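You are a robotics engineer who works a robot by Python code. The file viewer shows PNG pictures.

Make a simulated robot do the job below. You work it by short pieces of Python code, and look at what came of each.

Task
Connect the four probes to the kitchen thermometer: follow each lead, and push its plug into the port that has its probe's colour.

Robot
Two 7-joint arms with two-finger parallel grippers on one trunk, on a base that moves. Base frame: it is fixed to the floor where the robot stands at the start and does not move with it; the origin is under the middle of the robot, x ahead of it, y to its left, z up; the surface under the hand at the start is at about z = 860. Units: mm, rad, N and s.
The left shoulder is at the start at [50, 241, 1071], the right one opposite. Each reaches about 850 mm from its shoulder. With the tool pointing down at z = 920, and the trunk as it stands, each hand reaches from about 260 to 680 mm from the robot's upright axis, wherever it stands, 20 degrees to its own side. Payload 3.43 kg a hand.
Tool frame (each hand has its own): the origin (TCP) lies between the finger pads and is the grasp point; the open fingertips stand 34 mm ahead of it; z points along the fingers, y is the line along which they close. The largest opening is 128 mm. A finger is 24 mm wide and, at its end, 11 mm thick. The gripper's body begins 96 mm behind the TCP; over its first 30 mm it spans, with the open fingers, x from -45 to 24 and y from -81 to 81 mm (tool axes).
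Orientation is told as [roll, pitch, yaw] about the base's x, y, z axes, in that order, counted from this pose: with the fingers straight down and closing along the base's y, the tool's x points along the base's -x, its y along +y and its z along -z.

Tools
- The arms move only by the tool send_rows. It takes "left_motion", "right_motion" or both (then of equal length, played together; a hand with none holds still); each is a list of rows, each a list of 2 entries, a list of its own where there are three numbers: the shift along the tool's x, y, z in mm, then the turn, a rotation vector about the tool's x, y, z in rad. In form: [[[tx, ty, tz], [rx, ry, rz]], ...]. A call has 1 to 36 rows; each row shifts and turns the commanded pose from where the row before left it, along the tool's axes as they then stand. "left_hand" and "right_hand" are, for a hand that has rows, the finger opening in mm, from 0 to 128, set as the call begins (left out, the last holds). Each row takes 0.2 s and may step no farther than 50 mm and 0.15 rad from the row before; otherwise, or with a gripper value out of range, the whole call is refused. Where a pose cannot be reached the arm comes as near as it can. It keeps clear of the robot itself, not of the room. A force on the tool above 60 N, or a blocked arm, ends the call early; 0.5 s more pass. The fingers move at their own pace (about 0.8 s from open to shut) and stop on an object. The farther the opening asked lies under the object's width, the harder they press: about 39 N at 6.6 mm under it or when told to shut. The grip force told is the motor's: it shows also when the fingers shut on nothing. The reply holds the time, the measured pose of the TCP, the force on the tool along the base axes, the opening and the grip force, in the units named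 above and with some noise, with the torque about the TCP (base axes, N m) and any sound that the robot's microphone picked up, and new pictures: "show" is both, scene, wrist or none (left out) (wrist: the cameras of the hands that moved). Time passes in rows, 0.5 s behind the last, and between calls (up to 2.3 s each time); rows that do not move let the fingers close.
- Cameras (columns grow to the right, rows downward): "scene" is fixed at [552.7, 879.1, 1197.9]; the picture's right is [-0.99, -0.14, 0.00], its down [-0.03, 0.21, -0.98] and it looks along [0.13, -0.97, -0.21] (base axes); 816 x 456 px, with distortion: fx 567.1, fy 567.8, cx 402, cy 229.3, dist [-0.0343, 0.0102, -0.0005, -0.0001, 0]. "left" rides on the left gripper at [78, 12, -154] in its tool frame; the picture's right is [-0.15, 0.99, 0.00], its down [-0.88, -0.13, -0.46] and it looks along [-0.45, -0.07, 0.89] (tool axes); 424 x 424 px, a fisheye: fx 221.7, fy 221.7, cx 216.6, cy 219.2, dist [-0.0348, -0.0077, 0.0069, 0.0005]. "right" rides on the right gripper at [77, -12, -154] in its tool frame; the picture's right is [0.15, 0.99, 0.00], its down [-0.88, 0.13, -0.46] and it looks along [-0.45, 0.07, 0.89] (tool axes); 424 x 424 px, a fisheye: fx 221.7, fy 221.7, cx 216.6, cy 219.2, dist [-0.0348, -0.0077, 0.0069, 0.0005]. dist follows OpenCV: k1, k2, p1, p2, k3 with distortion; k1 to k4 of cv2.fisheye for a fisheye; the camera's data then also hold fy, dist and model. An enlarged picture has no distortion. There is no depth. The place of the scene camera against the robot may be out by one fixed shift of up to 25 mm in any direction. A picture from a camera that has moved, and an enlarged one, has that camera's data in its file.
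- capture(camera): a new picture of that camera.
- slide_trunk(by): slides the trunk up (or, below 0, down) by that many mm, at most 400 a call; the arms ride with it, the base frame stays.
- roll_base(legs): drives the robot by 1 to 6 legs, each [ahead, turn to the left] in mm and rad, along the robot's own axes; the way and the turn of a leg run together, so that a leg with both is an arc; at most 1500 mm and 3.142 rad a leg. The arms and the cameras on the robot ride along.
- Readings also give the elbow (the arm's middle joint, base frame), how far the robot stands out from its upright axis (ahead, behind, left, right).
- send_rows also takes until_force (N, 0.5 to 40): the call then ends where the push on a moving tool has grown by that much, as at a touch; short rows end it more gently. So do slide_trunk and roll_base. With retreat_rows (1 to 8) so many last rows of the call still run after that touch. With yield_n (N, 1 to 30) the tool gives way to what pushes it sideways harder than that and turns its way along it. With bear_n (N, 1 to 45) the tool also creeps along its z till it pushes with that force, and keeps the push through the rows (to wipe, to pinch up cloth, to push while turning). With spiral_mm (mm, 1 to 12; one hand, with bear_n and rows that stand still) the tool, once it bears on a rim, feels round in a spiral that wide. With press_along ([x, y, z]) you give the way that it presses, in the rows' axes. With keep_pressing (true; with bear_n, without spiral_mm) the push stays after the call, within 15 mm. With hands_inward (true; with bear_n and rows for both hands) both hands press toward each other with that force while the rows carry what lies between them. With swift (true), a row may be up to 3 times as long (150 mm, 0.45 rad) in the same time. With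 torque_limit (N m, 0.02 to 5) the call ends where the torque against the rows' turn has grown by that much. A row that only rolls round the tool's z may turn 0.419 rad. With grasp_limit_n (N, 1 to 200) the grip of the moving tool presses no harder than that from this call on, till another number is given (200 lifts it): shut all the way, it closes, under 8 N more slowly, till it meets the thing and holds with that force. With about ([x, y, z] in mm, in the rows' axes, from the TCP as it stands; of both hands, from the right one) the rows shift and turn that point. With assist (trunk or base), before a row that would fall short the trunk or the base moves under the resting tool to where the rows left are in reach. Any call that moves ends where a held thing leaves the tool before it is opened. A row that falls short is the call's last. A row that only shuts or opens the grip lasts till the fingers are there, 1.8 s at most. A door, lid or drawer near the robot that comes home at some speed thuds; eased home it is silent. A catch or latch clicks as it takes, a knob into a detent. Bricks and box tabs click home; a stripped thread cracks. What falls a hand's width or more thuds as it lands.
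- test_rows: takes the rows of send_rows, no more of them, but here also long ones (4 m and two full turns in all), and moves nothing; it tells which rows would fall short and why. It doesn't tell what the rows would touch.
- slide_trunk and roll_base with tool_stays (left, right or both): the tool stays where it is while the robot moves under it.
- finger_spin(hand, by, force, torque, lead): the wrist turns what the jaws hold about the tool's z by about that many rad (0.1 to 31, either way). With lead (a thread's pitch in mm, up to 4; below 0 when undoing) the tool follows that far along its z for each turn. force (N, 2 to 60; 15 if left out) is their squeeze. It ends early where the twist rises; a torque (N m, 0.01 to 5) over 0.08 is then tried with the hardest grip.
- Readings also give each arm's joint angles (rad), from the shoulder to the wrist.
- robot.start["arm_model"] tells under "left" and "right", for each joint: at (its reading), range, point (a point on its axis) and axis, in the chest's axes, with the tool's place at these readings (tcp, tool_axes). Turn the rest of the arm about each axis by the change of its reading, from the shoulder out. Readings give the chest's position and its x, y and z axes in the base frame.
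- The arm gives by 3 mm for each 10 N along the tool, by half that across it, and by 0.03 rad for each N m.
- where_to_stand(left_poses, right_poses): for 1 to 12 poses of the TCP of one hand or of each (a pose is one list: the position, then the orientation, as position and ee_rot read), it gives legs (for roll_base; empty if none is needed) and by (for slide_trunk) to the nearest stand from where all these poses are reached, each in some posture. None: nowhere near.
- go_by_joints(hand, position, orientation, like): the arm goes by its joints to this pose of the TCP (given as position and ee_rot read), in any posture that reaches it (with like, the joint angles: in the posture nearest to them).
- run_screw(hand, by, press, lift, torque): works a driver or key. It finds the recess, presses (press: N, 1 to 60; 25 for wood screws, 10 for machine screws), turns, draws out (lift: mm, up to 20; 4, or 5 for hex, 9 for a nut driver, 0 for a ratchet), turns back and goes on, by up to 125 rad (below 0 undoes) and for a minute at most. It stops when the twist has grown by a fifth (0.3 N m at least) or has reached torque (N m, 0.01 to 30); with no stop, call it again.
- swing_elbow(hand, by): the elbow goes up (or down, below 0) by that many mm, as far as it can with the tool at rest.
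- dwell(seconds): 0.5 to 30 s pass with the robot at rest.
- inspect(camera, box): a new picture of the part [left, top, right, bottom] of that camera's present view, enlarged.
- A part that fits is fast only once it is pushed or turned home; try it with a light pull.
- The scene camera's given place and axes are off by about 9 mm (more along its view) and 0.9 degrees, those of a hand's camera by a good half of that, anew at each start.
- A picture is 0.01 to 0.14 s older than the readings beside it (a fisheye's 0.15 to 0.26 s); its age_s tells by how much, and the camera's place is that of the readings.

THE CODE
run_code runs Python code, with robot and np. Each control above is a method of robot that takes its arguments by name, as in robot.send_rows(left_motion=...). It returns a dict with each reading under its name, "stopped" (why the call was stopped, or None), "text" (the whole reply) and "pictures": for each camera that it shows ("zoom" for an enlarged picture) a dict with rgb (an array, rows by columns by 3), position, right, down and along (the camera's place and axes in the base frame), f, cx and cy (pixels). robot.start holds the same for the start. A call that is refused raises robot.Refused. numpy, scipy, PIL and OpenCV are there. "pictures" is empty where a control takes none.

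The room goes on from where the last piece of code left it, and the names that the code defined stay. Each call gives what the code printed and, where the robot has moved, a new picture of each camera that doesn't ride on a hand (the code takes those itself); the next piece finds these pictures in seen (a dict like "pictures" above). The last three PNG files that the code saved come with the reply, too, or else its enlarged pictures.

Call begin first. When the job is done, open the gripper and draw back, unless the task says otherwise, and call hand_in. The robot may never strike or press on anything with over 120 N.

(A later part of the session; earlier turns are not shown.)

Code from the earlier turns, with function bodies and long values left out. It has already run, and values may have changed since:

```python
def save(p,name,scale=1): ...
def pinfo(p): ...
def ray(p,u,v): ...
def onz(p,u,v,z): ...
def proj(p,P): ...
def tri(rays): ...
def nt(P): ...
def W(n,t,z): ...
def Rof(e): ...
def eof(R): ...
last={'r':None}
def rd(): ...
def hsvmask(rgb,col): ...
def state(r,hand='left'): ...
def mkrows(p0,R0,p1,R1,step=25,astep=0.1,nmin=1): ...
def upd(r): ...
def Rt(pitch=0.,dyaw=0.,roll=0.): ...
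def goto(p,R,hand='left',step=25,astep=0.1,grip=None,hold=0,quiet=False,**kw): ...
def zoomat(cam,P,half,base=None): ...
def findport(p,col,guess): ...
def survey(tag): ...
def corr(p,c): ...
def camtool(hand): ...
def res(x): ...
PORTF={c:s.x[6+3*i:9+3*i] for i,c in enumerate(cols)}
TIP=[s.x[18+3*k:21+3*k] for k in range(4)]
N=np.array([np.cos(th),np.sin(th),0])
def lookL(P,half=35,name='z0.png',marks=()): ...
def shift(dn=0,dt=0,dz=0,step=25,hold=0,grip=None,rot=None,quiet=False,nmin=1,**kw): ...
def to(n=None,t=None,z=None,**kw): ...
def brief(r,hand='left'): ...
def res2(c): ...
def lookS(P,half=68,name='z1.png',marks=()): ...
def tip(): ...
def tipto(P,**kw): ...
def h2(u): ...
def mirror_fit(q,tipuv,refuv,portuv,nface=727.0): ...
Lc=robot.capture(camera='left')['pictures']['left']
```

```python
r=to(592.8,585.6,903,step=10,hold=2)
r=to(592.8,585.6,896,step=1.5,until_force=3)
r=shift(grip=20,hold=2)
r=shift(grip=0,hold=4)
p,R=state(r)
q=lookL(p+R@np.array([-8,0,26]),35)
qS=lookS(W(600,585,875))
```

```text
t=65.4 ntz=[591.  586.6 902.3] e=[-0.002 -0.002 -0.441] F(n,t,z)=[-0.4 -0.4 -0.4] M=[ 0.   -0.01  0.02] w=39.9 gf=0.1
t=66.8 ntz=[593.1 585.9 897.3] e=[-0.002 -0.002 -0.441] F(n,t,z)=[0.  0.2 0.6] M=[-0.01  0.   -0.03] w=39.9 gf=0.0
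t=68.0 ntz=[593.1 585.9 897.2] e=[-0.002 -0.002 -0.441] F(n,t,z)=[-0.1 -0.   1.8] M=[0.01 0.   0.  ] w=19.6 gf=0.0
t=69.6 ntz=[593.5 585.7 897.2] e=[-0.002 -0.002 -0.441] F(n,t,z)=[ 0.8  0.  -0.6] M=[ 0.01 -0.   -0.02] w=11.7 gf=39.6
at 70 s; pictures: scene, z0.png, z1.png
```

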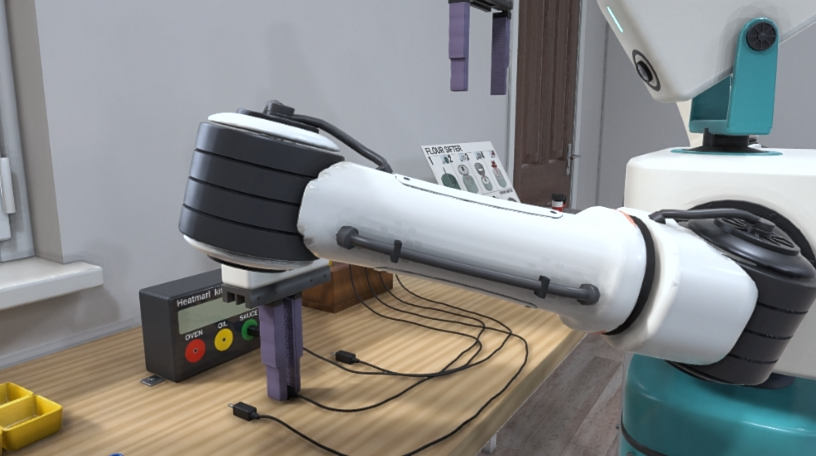

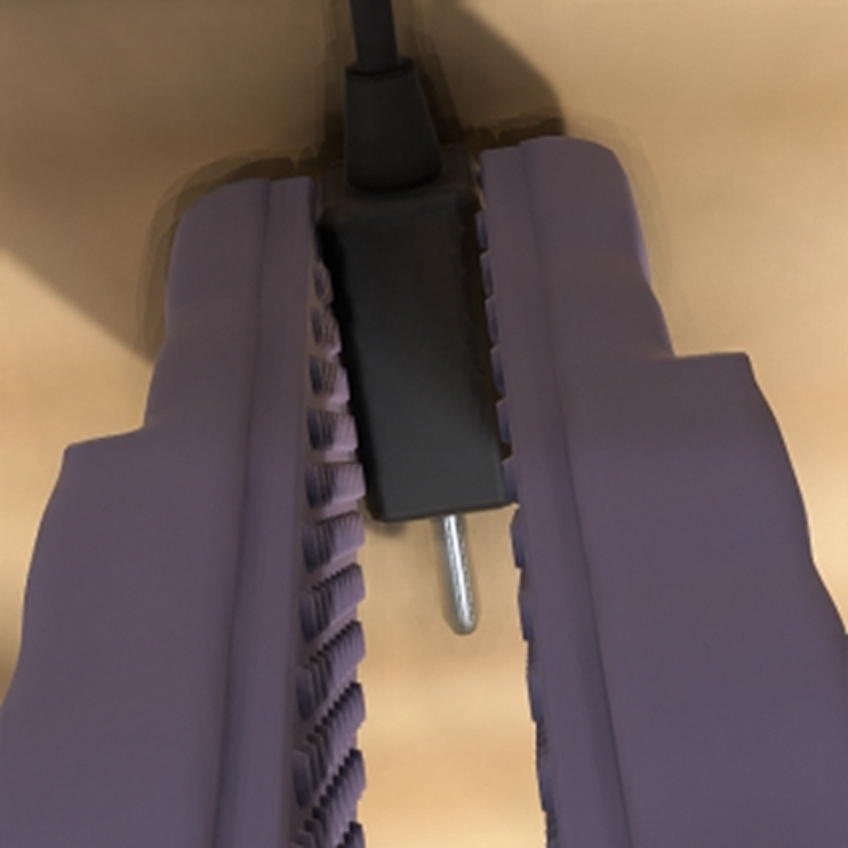

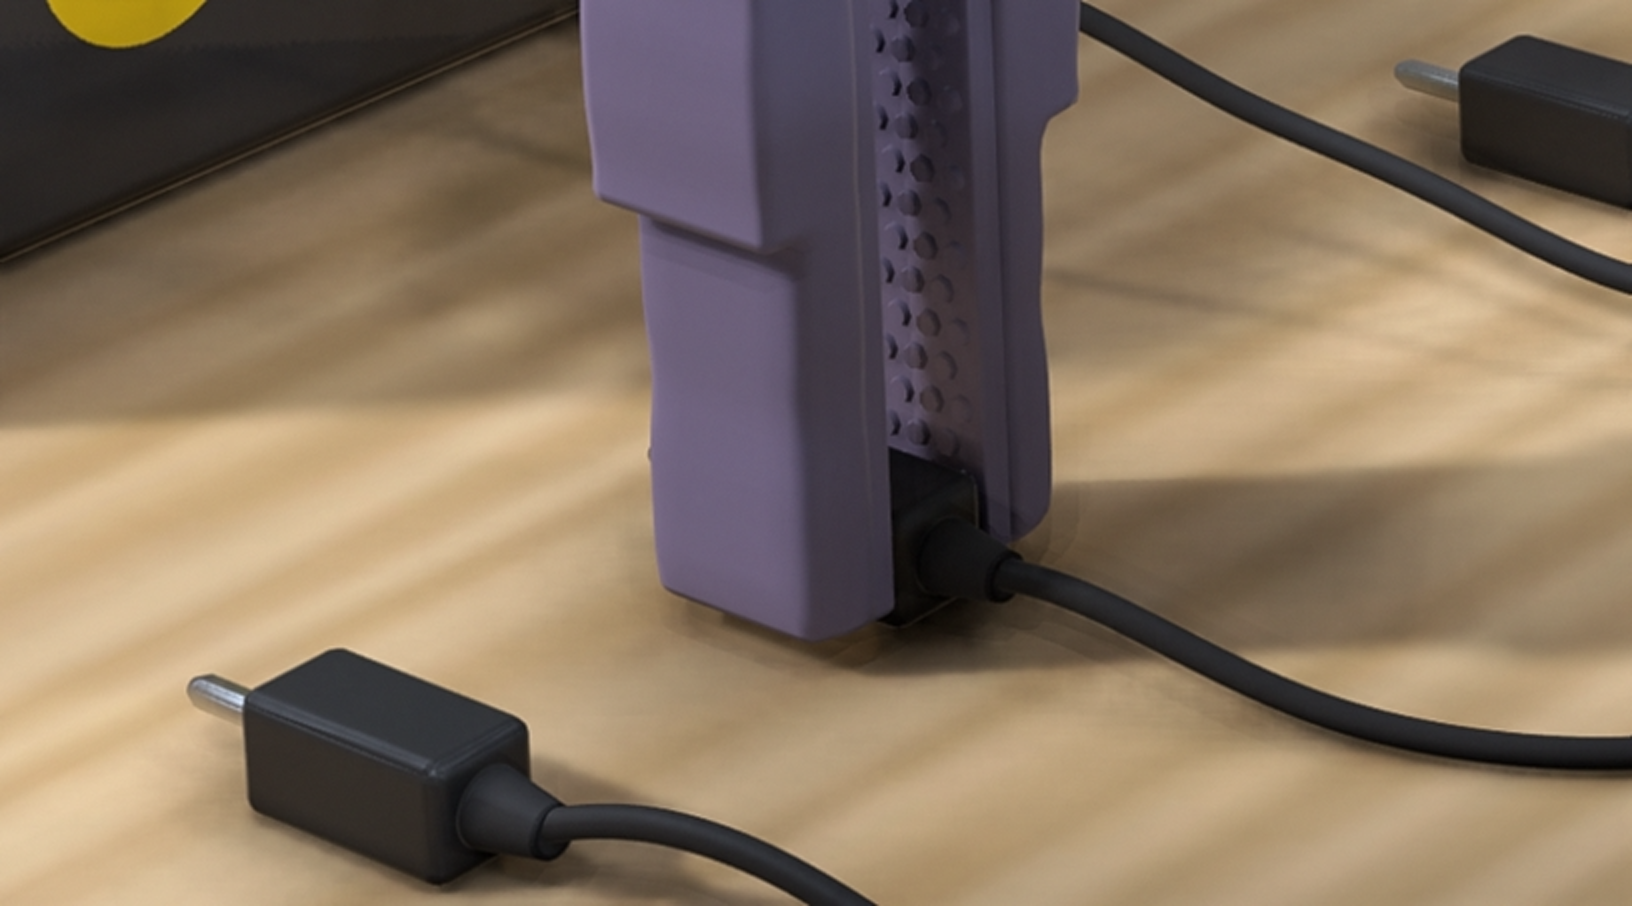

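```python
p,R=state(last['r'])
P=onz(q,h2(466),h2(634),868); tipT=R.T@(P-p); print(nt(P),tipT)
r=shift(dz=28,step=8)
r=tipto(PORTF['red']-N*14,step=12,hold=1)
r=tipto(PORTF['red']-N*6.5,step=4,hold=4)
r=upd(robot.dwell(seconds=0.6)); brief(r)
print(nt(tip()))
qL=lookL(PORTF['red']-N*4,20)
```

```text
[622.926 586.524 868.   ] [-29.417   0.848  29.257]
t=70.7 ntz=[593.9 586.6 925.2] e=[-0.002 -0.004 -0.441] F(n,t,z)=[ 0.4 -0.6  0.1] M=[-0.01  0.   -0.02] w=11.7 gf=38.4
t=72.7 ntz=[684.  608.7 923.4] e=[-0.002 -0.001 -0.441] F(n,t,z)=[-0.4  0.5 -0.1] M=[-0.02  0.   -0.01] w=11.7 gf=38.7
t=74.0 ntz=[691.6 608.5 924.8] e=[-0.002 -0.002 -0.441] F(n,t,z)=[ 0.6 -0.4  0.3] M=[ 0.01 -0.    0.04] w=11.7 gf=38.8
t=74.6 ntz=[691.6 608.6 924.8] e=[-0.002 -0.002 -0.441] F(n,t,z)=[-0.8 -0.  -0.6] M=[ 0.    0.   -0.02] w=11.8 gf=38.7
[721.084 609.442 895.6  ]
at 75 s; pictures: scene, z0.png
```

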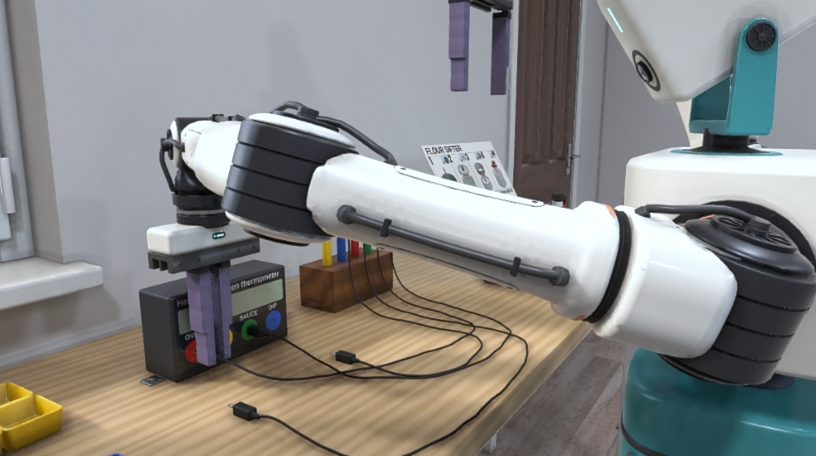

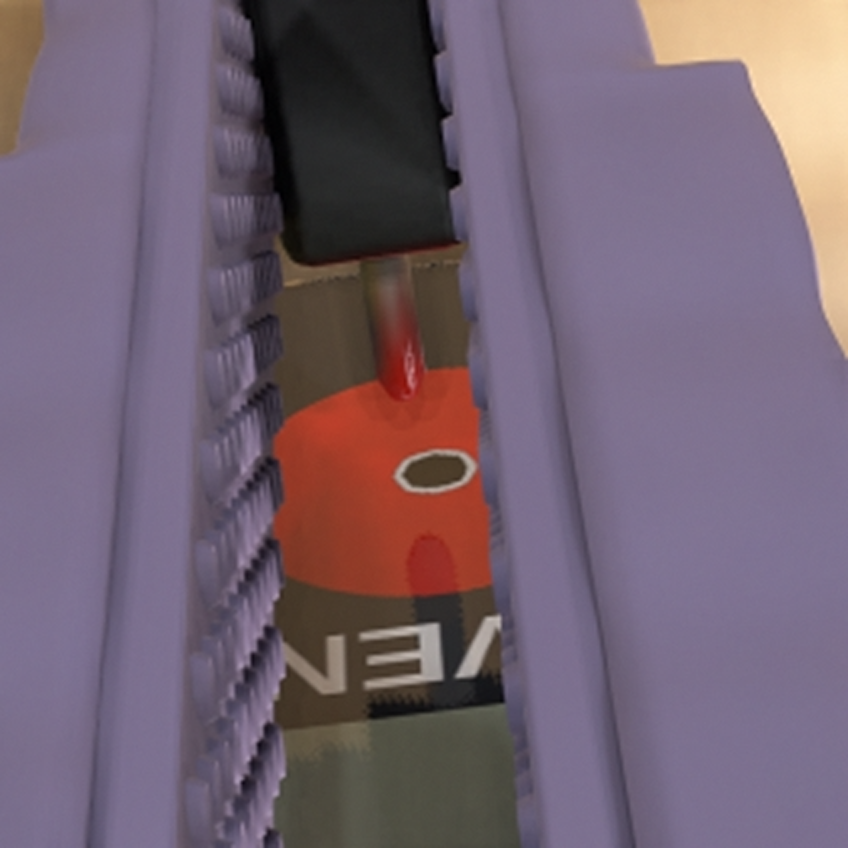

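```python
d,e=mirror_fit(qL,(406,402),(427,534),(435,471)); print(d,e)
r=shift(d[0]-2.8,d[1],d[2],step=1.5,hold=4)
r=upd(robot.dwell(seconds=0.6)); brief(r)
qL=lookL(PORTF['red']-N*4,20)
```

```text
[5.482 1.276 0.603] [0.034043804998859534, 0.03404380499899837]
t=76.1 ntz=[693.1 609.5 926.1] e=[-0.002 -0.002 -0.441] F(n,t,z)=[-0.4  0.1 -0.5] M=[ 0.02 -0.01 -0.03] w=11.8 gf=39.3
t=76.7 ntz=[693.1 609.5 926.1] e=[-0.002 -0.002 -0.441] F(n,t,z)=[ 0.1 -0.6  0. ] M=[-0.01 -0.02  0.  ] w=11.8 gf=39.1
at 77 s; pictures: scene, z0.png
```

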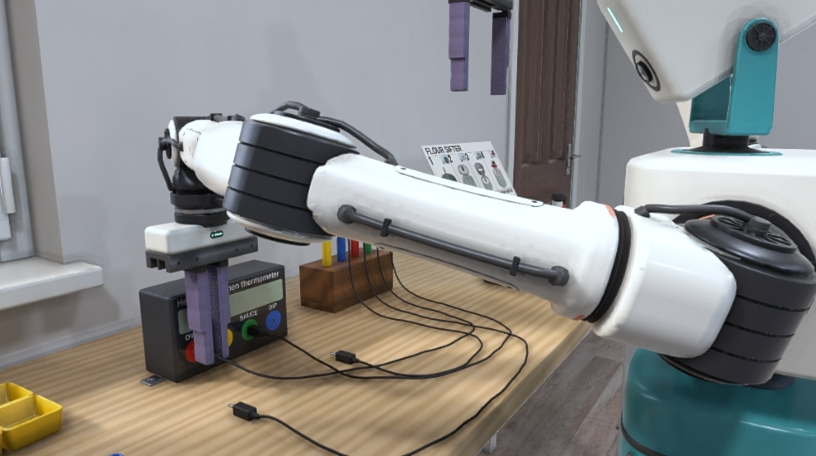

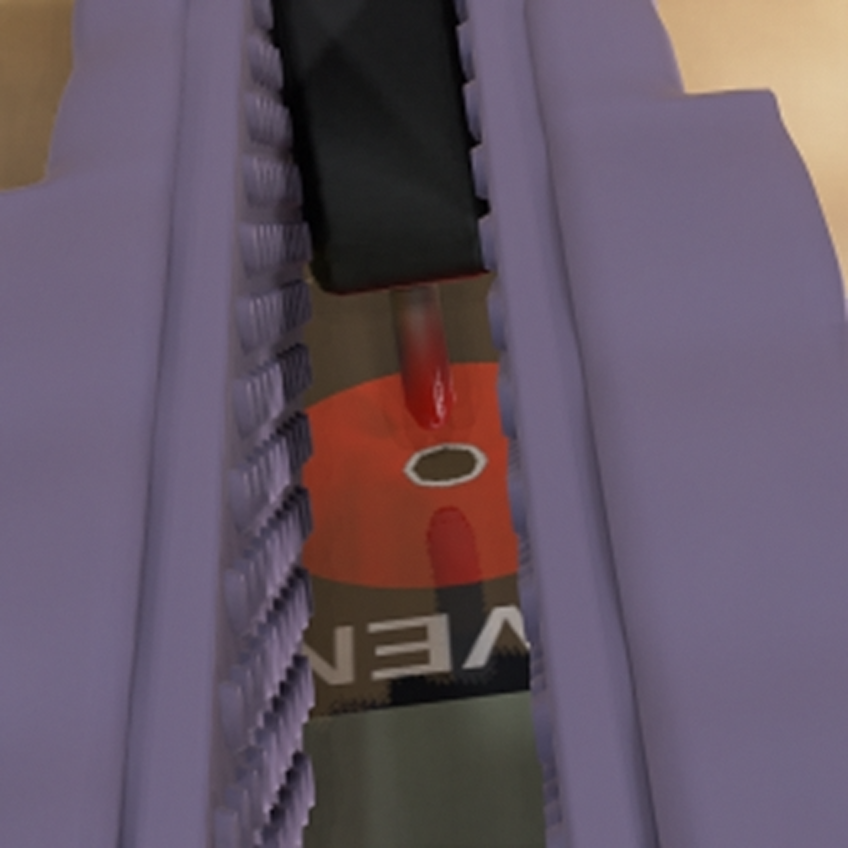

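```python
d,e=mirror_fit(qL,(434,431),(449,506),(445,465)); print(d,e)
r=shift(1.2,d[1],d[2],hold=2)
r=shift(8,0,0,step=0.8,until_force=6)
qL=lookL(PORTF['red']-N*8,20)
```

```text
[ 3.123  0.26  -0.449] [0.13328446297401977, 0.13328446297406818]
t=77.5 ntz=[694.7 610.5 926. ] e=[-0.002 -0.002 -0.441] F(n,t,z)=[ 0.5  0.7 -0.3] M=[ 0.01  0.   -0.01] w=11.8 gf=39.1
t=80.0 ntz=[701.7 609.1 926.2] e=[-0.001  0.    -0.44 ] F(n,t,z)=[-3.7 -0.1  2. ] M=[0.01 0.02 0.04] w=11.8 gf=39.0
at 80 s; pictures: scene, z0.png
```

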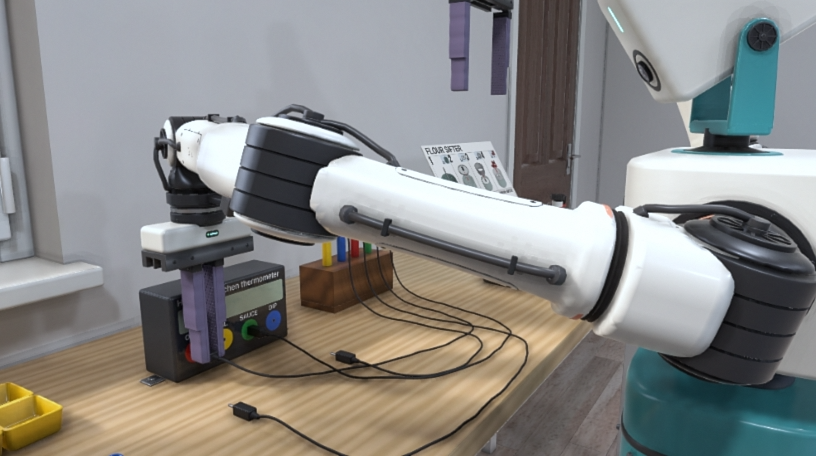

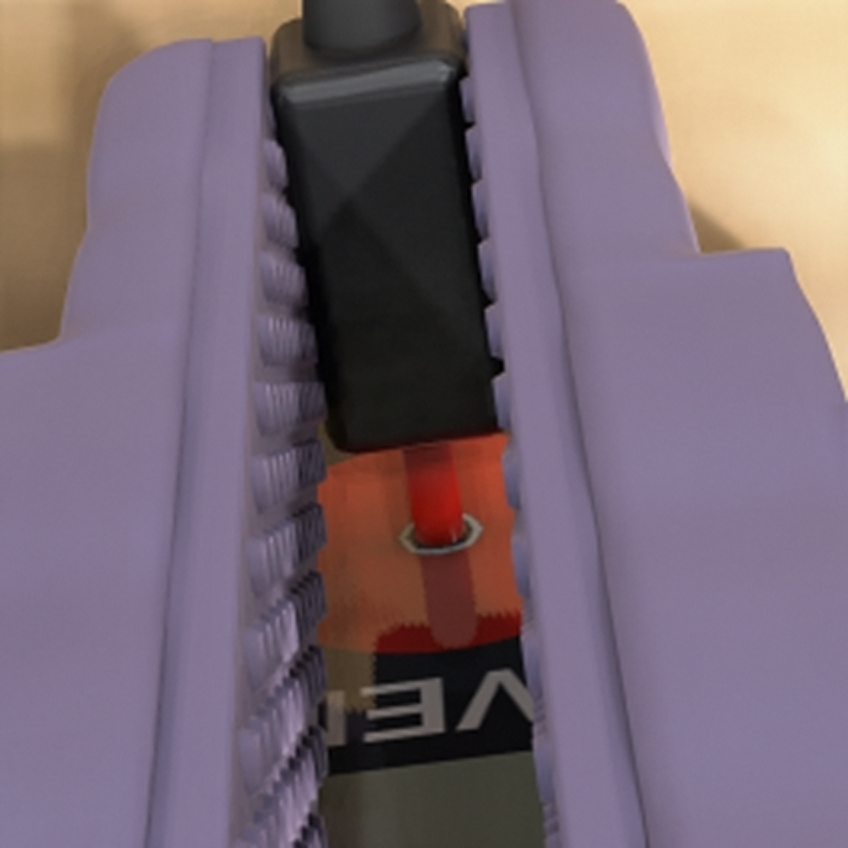

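```python
r=shift(18,0,0,step=0.6,until_force=16)
qL=lookL(PORTF['red']-N*8,20)
```

```text
t=86.3 ntz=[712.1 610.2 927.5] e=[ 0.001  0.015 -0.443] F(n,t,z)=[-5.2  1.7  1.8] M=[0.02 0.02 0.  ] w=11.8 gf=39.1
    ['heard: snap', "stopped in row 29 (left hand): the force on the tool changed by as much as was asked; the commanded pose now lies on the row's line, as far along as the tool got"]
at 86 s; pictures: scene, z0.png
```

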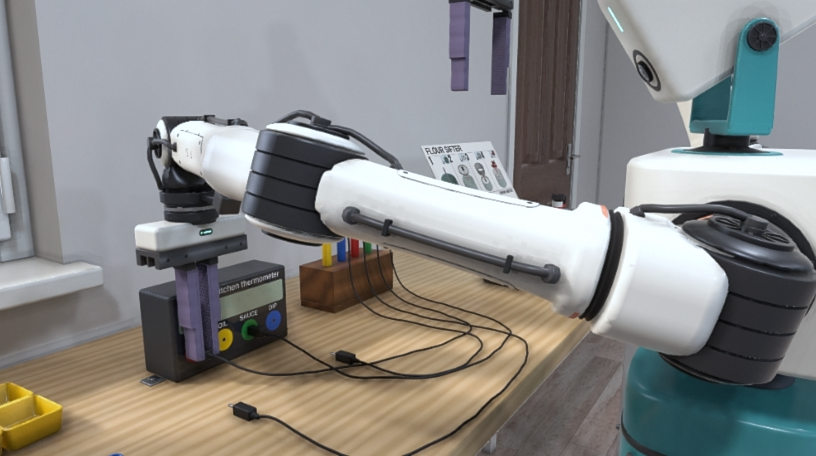

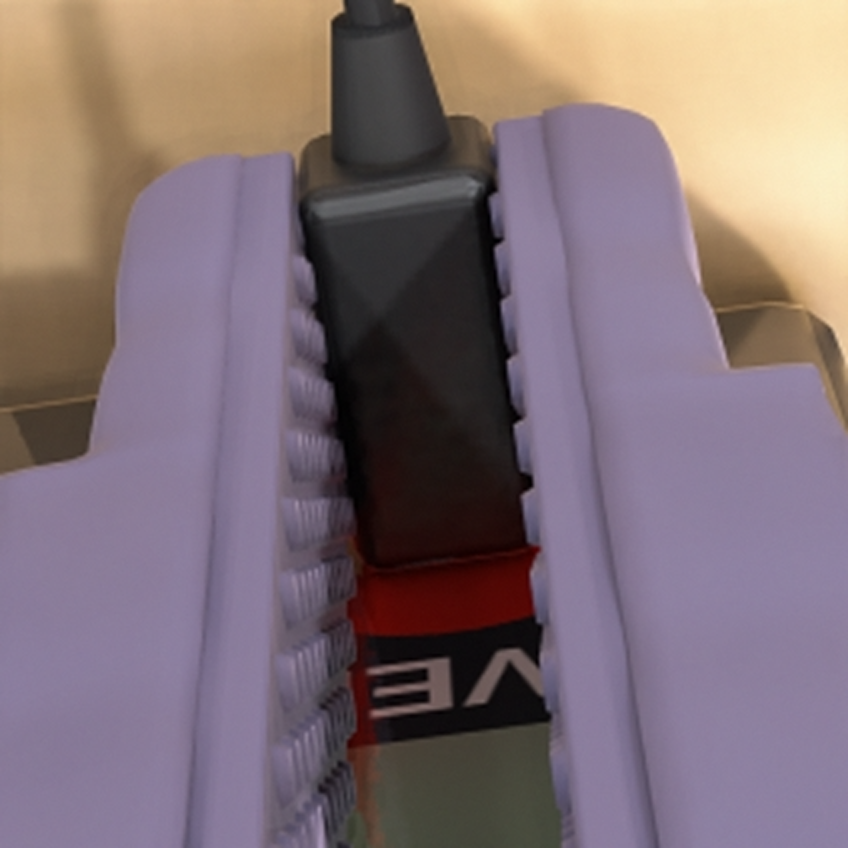

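```python
r=shift(-2.5,0,0,step=0.5,until_force=8,hold=2)
r=shift(grip=30,hold=4)
r=shift(-5,0,0,step=2.5)
r=shift(-3,0,50,step=12,hold=1)
qS=lookS(PORTF['yellow']-N*20)
r=shift(-15,0,10,step=10)
r=to(596,470,965,step=25,grip=40)
r=to(596,470,940,step=15,hold=4)
Lc=robot.capture(camera='left')['pictures']['left']; save(Lc,'l.png',2)
q=lookL(W(600,470,875),45,marks=[TIP[0]])
```

```text
t=88.2 ntz=[711.6 610.2 927.2] e=[-0.002  0.    -0.44 ] F(n,t,z)=[ 0.1 -0.   1.8] M=[ 0.04 -0.01  0.  ] w=11.8 gf=38.6
t=89.8 ntz=[710.6 609.3 924.7] e=[-0.002  0.    -0.442] F(n,t,z)=[ 0.4 -0.1  0.5] M=[ 0.03 -0.03  0.  ] w=29.7 gf=0.1
t=90.6 ntz=[704.7 609.3 924.7] e=[-0.001 -0.001 -0.439] F(n,t,z)=[ 0.2 -0.  -0.4] M=[ 0.01 -0.    0.03] w=29.7 gf=0.1
t=92.1 ntz=[703.6 609.3 976.4] e=[-0.001  0.    -0.439] F(n,t,z)=[ 0.   0.4 -0.2] M=[0.01 0.   0.01] w=29.7 gf=0.1
t=92.8 ntz=[689.1 610.1 986. ] e=[-0.001 -0.001 -0.439] F(n,t,z)=[-0.9  0.  -0.7] M=[ 0.01 -0.    0.  ] w=29.7 gf=0.1
t=94.7 ntz=[595.7 469.6 964.3] e=[ 0.001 -0.003 -0.439] F(n,t,z)=[-0.2  0.1  0.4] M=[-0.04 -0.01  0.01] w=39.5 gf=0.0
t=96.0 ntz=[594.6 471.2 940.2] e=[-0.001 -0.001 -0.439] F(n,t,z)=[ 0.4 -0.9 -0.5] M=[ 0.    0.   -0.01] w=39.5 gf=0.0
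at 96 s; pictures: scene, z1.png, l.png, z0.png
```

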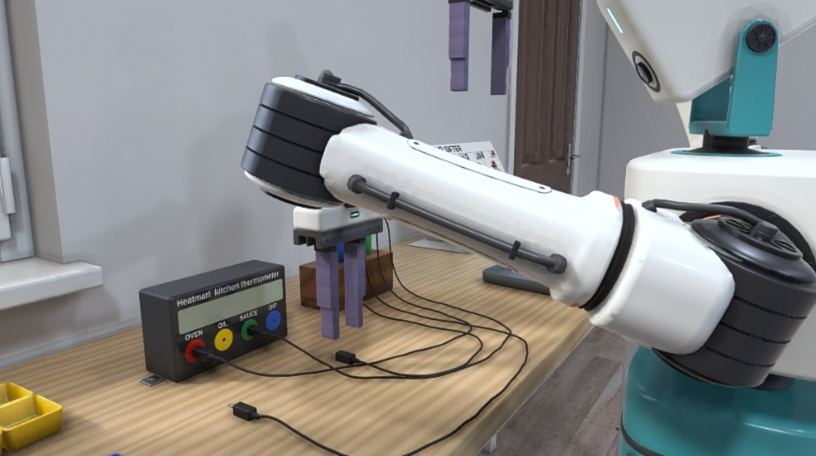

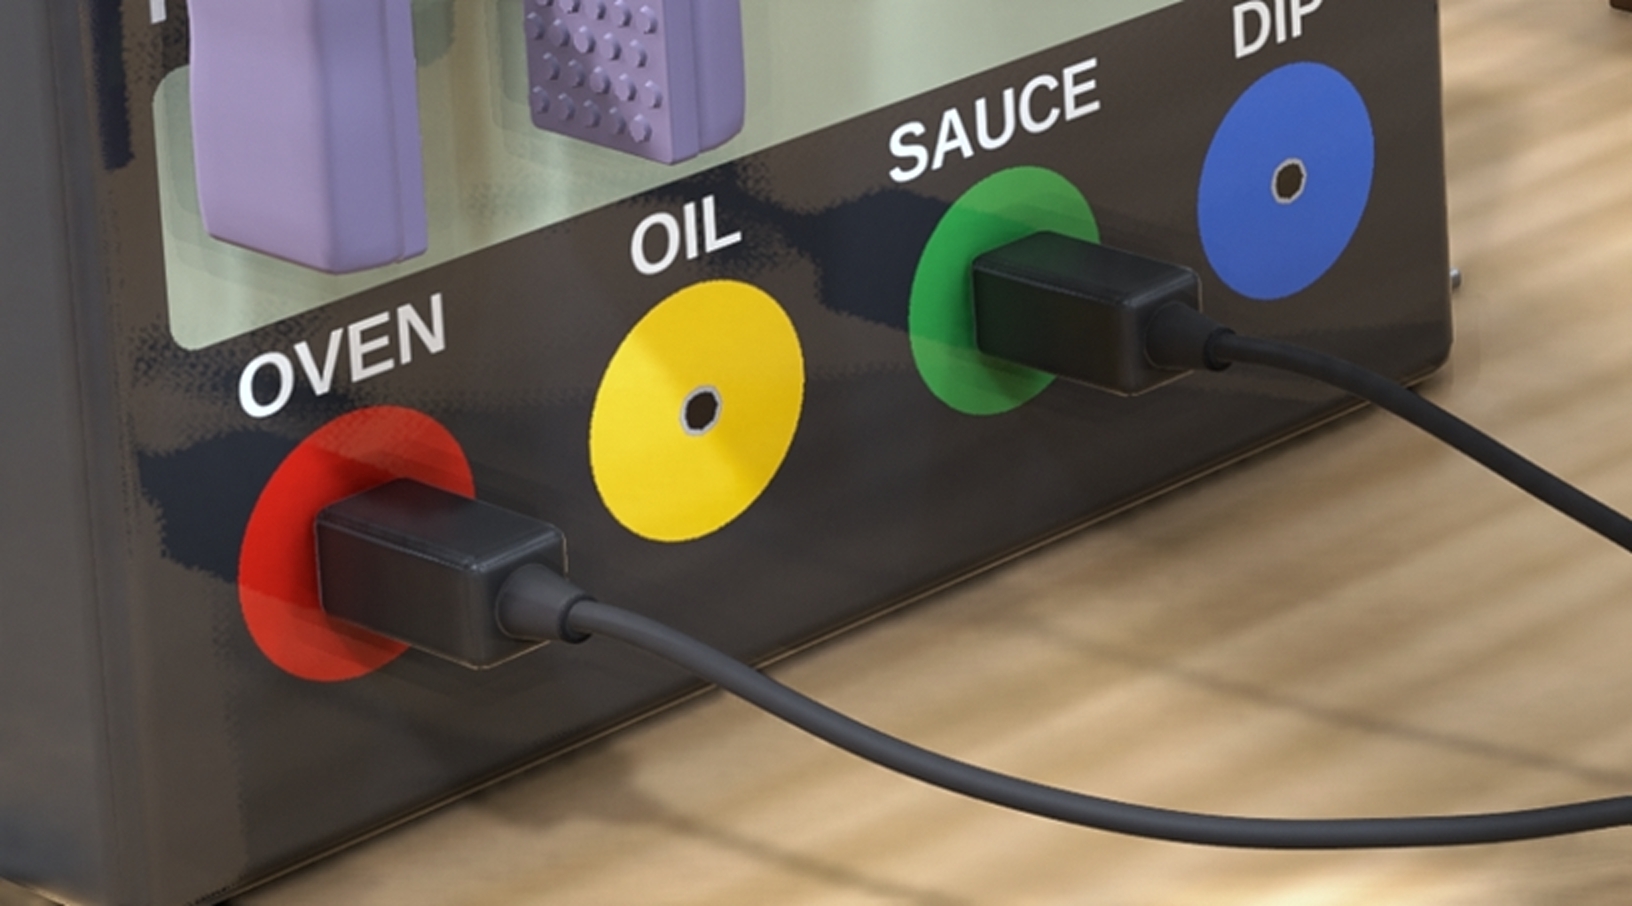

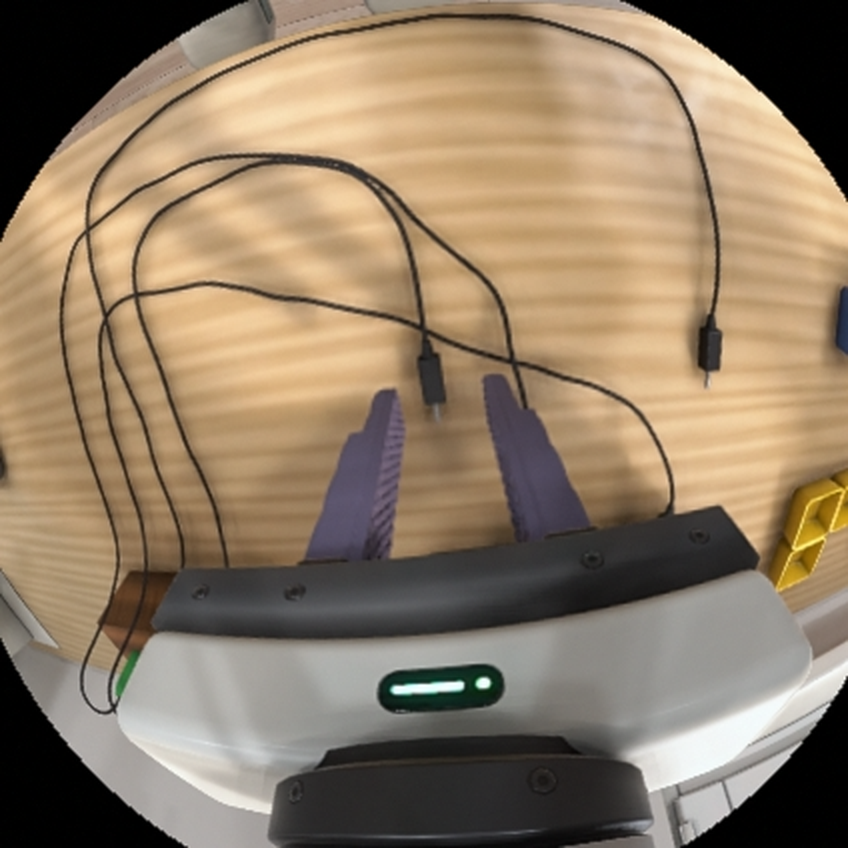

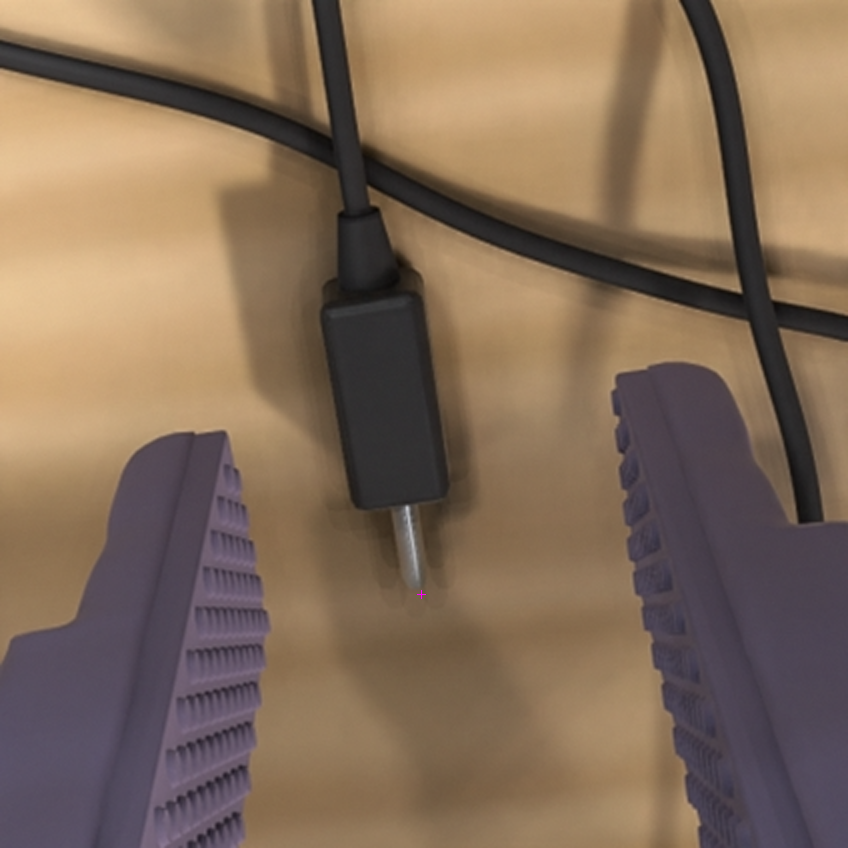

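```python
for u,v in [(380,178),(480,225),(560,255),(640,281),(750,307)]: print('lead',nt(onz(q,h2(u),h2(v),862)))
for u,v in [(322,305),(420,297),(354,508),(448,498)]: print('body',nt(onz(q,h2(u),h2(v),876)))
print('tip',nt(onz(q,h2(413),h2(589),868)))
r=to(593.8,466.3,925,step=8,grip=25,hold=2)
r=to(593.8,466.3,906,step=6,hold=3)
p,R=state(r)
q=lookL(W(595,467,870),40)
```

```text
lead [571.386 469.372 862.   ]
lead [578.859 480.618 862.   ]
lead [584.003 489.893 862.   ]
lead [588.712 499.343 862.   ]
lead [594.021 512.604 862.   ]
body [581.778 461.05  876.   ]
body [582.494 472.572 876.   ]
body [607.852 460.757 876.   ]
body [608.21  472.414 876.   ]
tip [623.624 465.898 868.   ]
t=96.9 ntz=[595.  465.4 926.2] e=[-0.001 -0.001 -0.439] F(n,t,z)=[0.1 0.5 0.2] M=[ 0.    0.02 -0.01] w=24.6 gf=0.0
t=98.4 ntz=[591.7 466.6 904.6] e=[-0.001 -0.001 -0.439] F(n,t,z)=[ 0.3  0.  -0.3] M=[-0.01 -0.    0.01] w=24.6 gf=0.0
at 98 s; pictures: scene, z0.png
```

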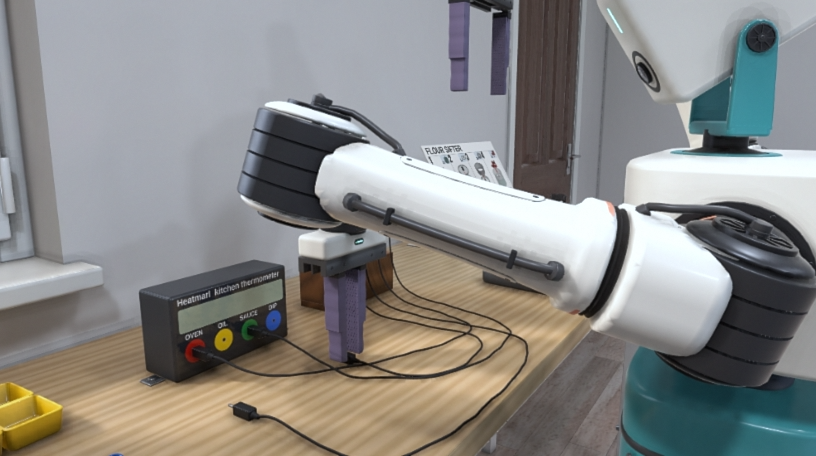

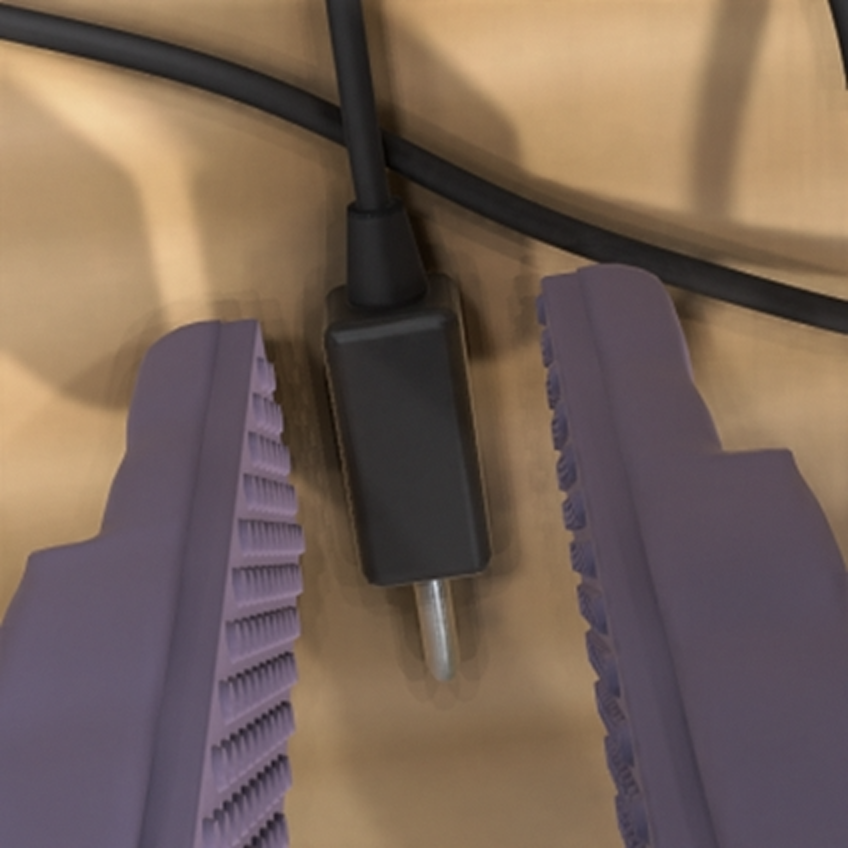

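```python
r=shift(1.5,0,-2,grip=18,hold=2)
r=to(None,None,897.8,step=1.2,until_force=3)
r=shift(grip=0,hold=4)
p,R=state(r)
q=lookL(p+R@np.array([-8,0,26]),35)
qS=lookS(W(600,467,875))
```

```text
t=99.1 ntz=[594.9 466.3 900.8] e=[-0.001 -0.001 -0.439] F(n,t,z)=[-0.4  0.1 -0.1] M=[0.01 0.02 0.01] w=17.6 gf=0.1
t=100.1 ntz=[594.6 466.7 899.5] e=[-0.001 -0.001 -0.439] F(n,t,z)=[-0.5 -0.5  0.6] M=[ 0.01 -0.02 -0.02] w=17.6 gf=0.1
t=101.7 ntz=[594.7 466.6 899.5] e=[-0.001 -0.001 -0.439] F(n,t,z)=[-0.1 -0.2  0. ] M=[-0.02 -0.01  0.  ] w=11.6 gf=39.4
at 102 s; pictures: scene, z0.png, z1.png
```

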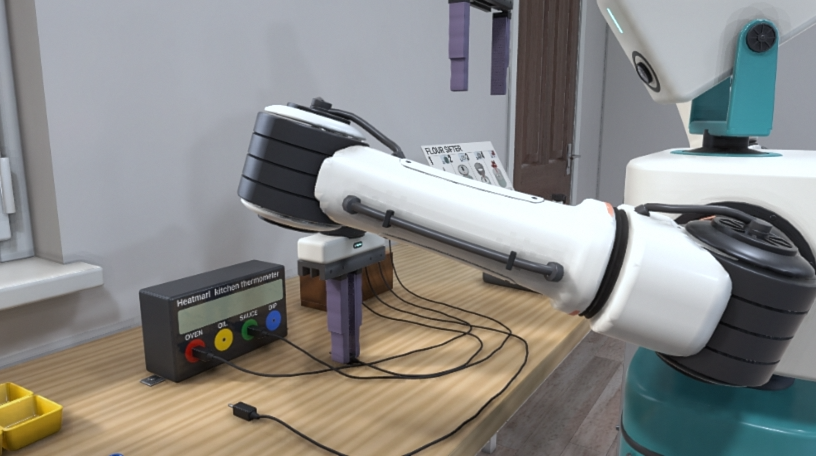

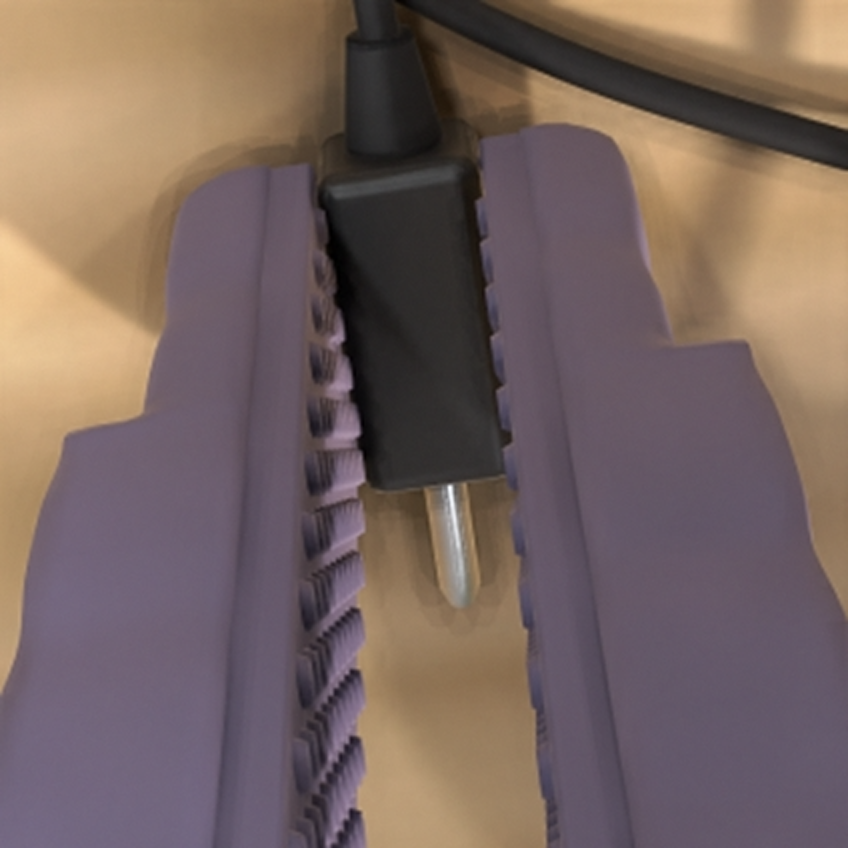

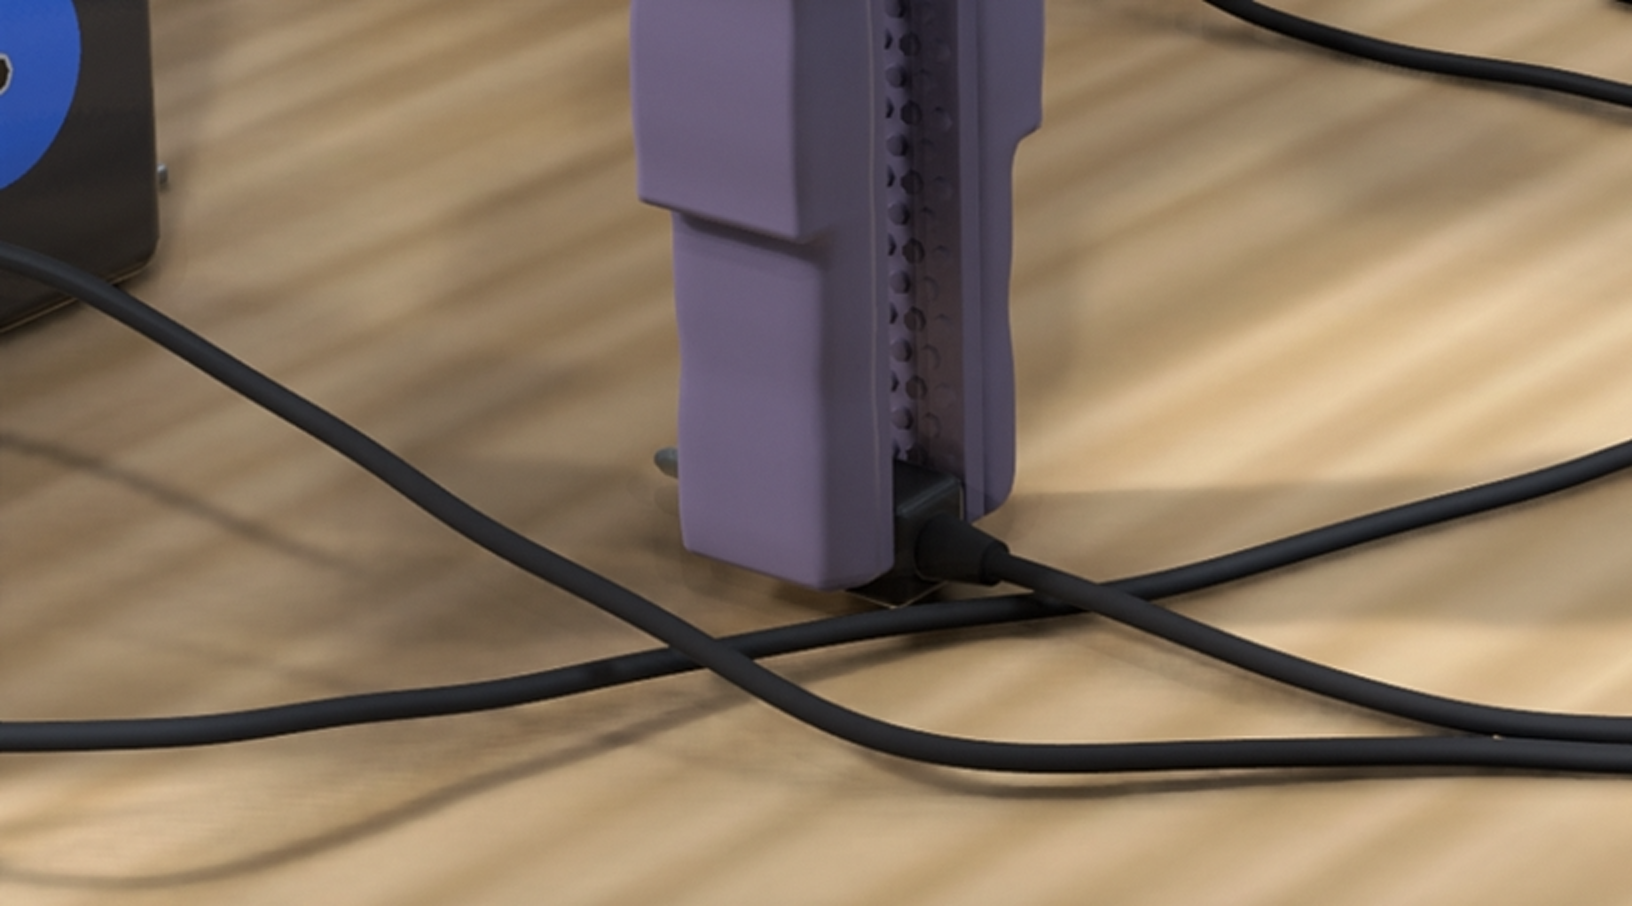

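```python
r=shift(grip=17,hold=3)
r=shift(-1.8,0,-2.0,step=0.8,until_force=3,hold=1)
r=shift(grip=0,hold=4)
p,R=state(r)
q=lookL(p+R@np.array([-8,0,26]),35)
qS=lookS(W(600,467,875))
```

```text
t=103.1 ntz=[594.7 466.6 899.5] e=[-0.001 -0.001 -0.439] F(n,t,z)=[-0.2  1.1  0.9] M=[-0.03  0.03  0.03] w=16.7 gf=0.1
t=104.3 ntz=[592.8 466.7 898. ] e=[-0.001 -0.001 -0.439] F(n,t,z)=[-0.7  0.9 -0.2] M=[-0.   -0.01  0.02] w=16.7 gf=0.0
t=105.9 ntz=[592.8 466.7 898. ] e=[-0.001 -0.001 -0.439] F(n,t,z)=[ 0.  -0.5  0.8] M=[-0.   -0.01  0.01] w=11.7 gf=38.8
at 106 s; pictures: scene, z0.png, z1.png
```

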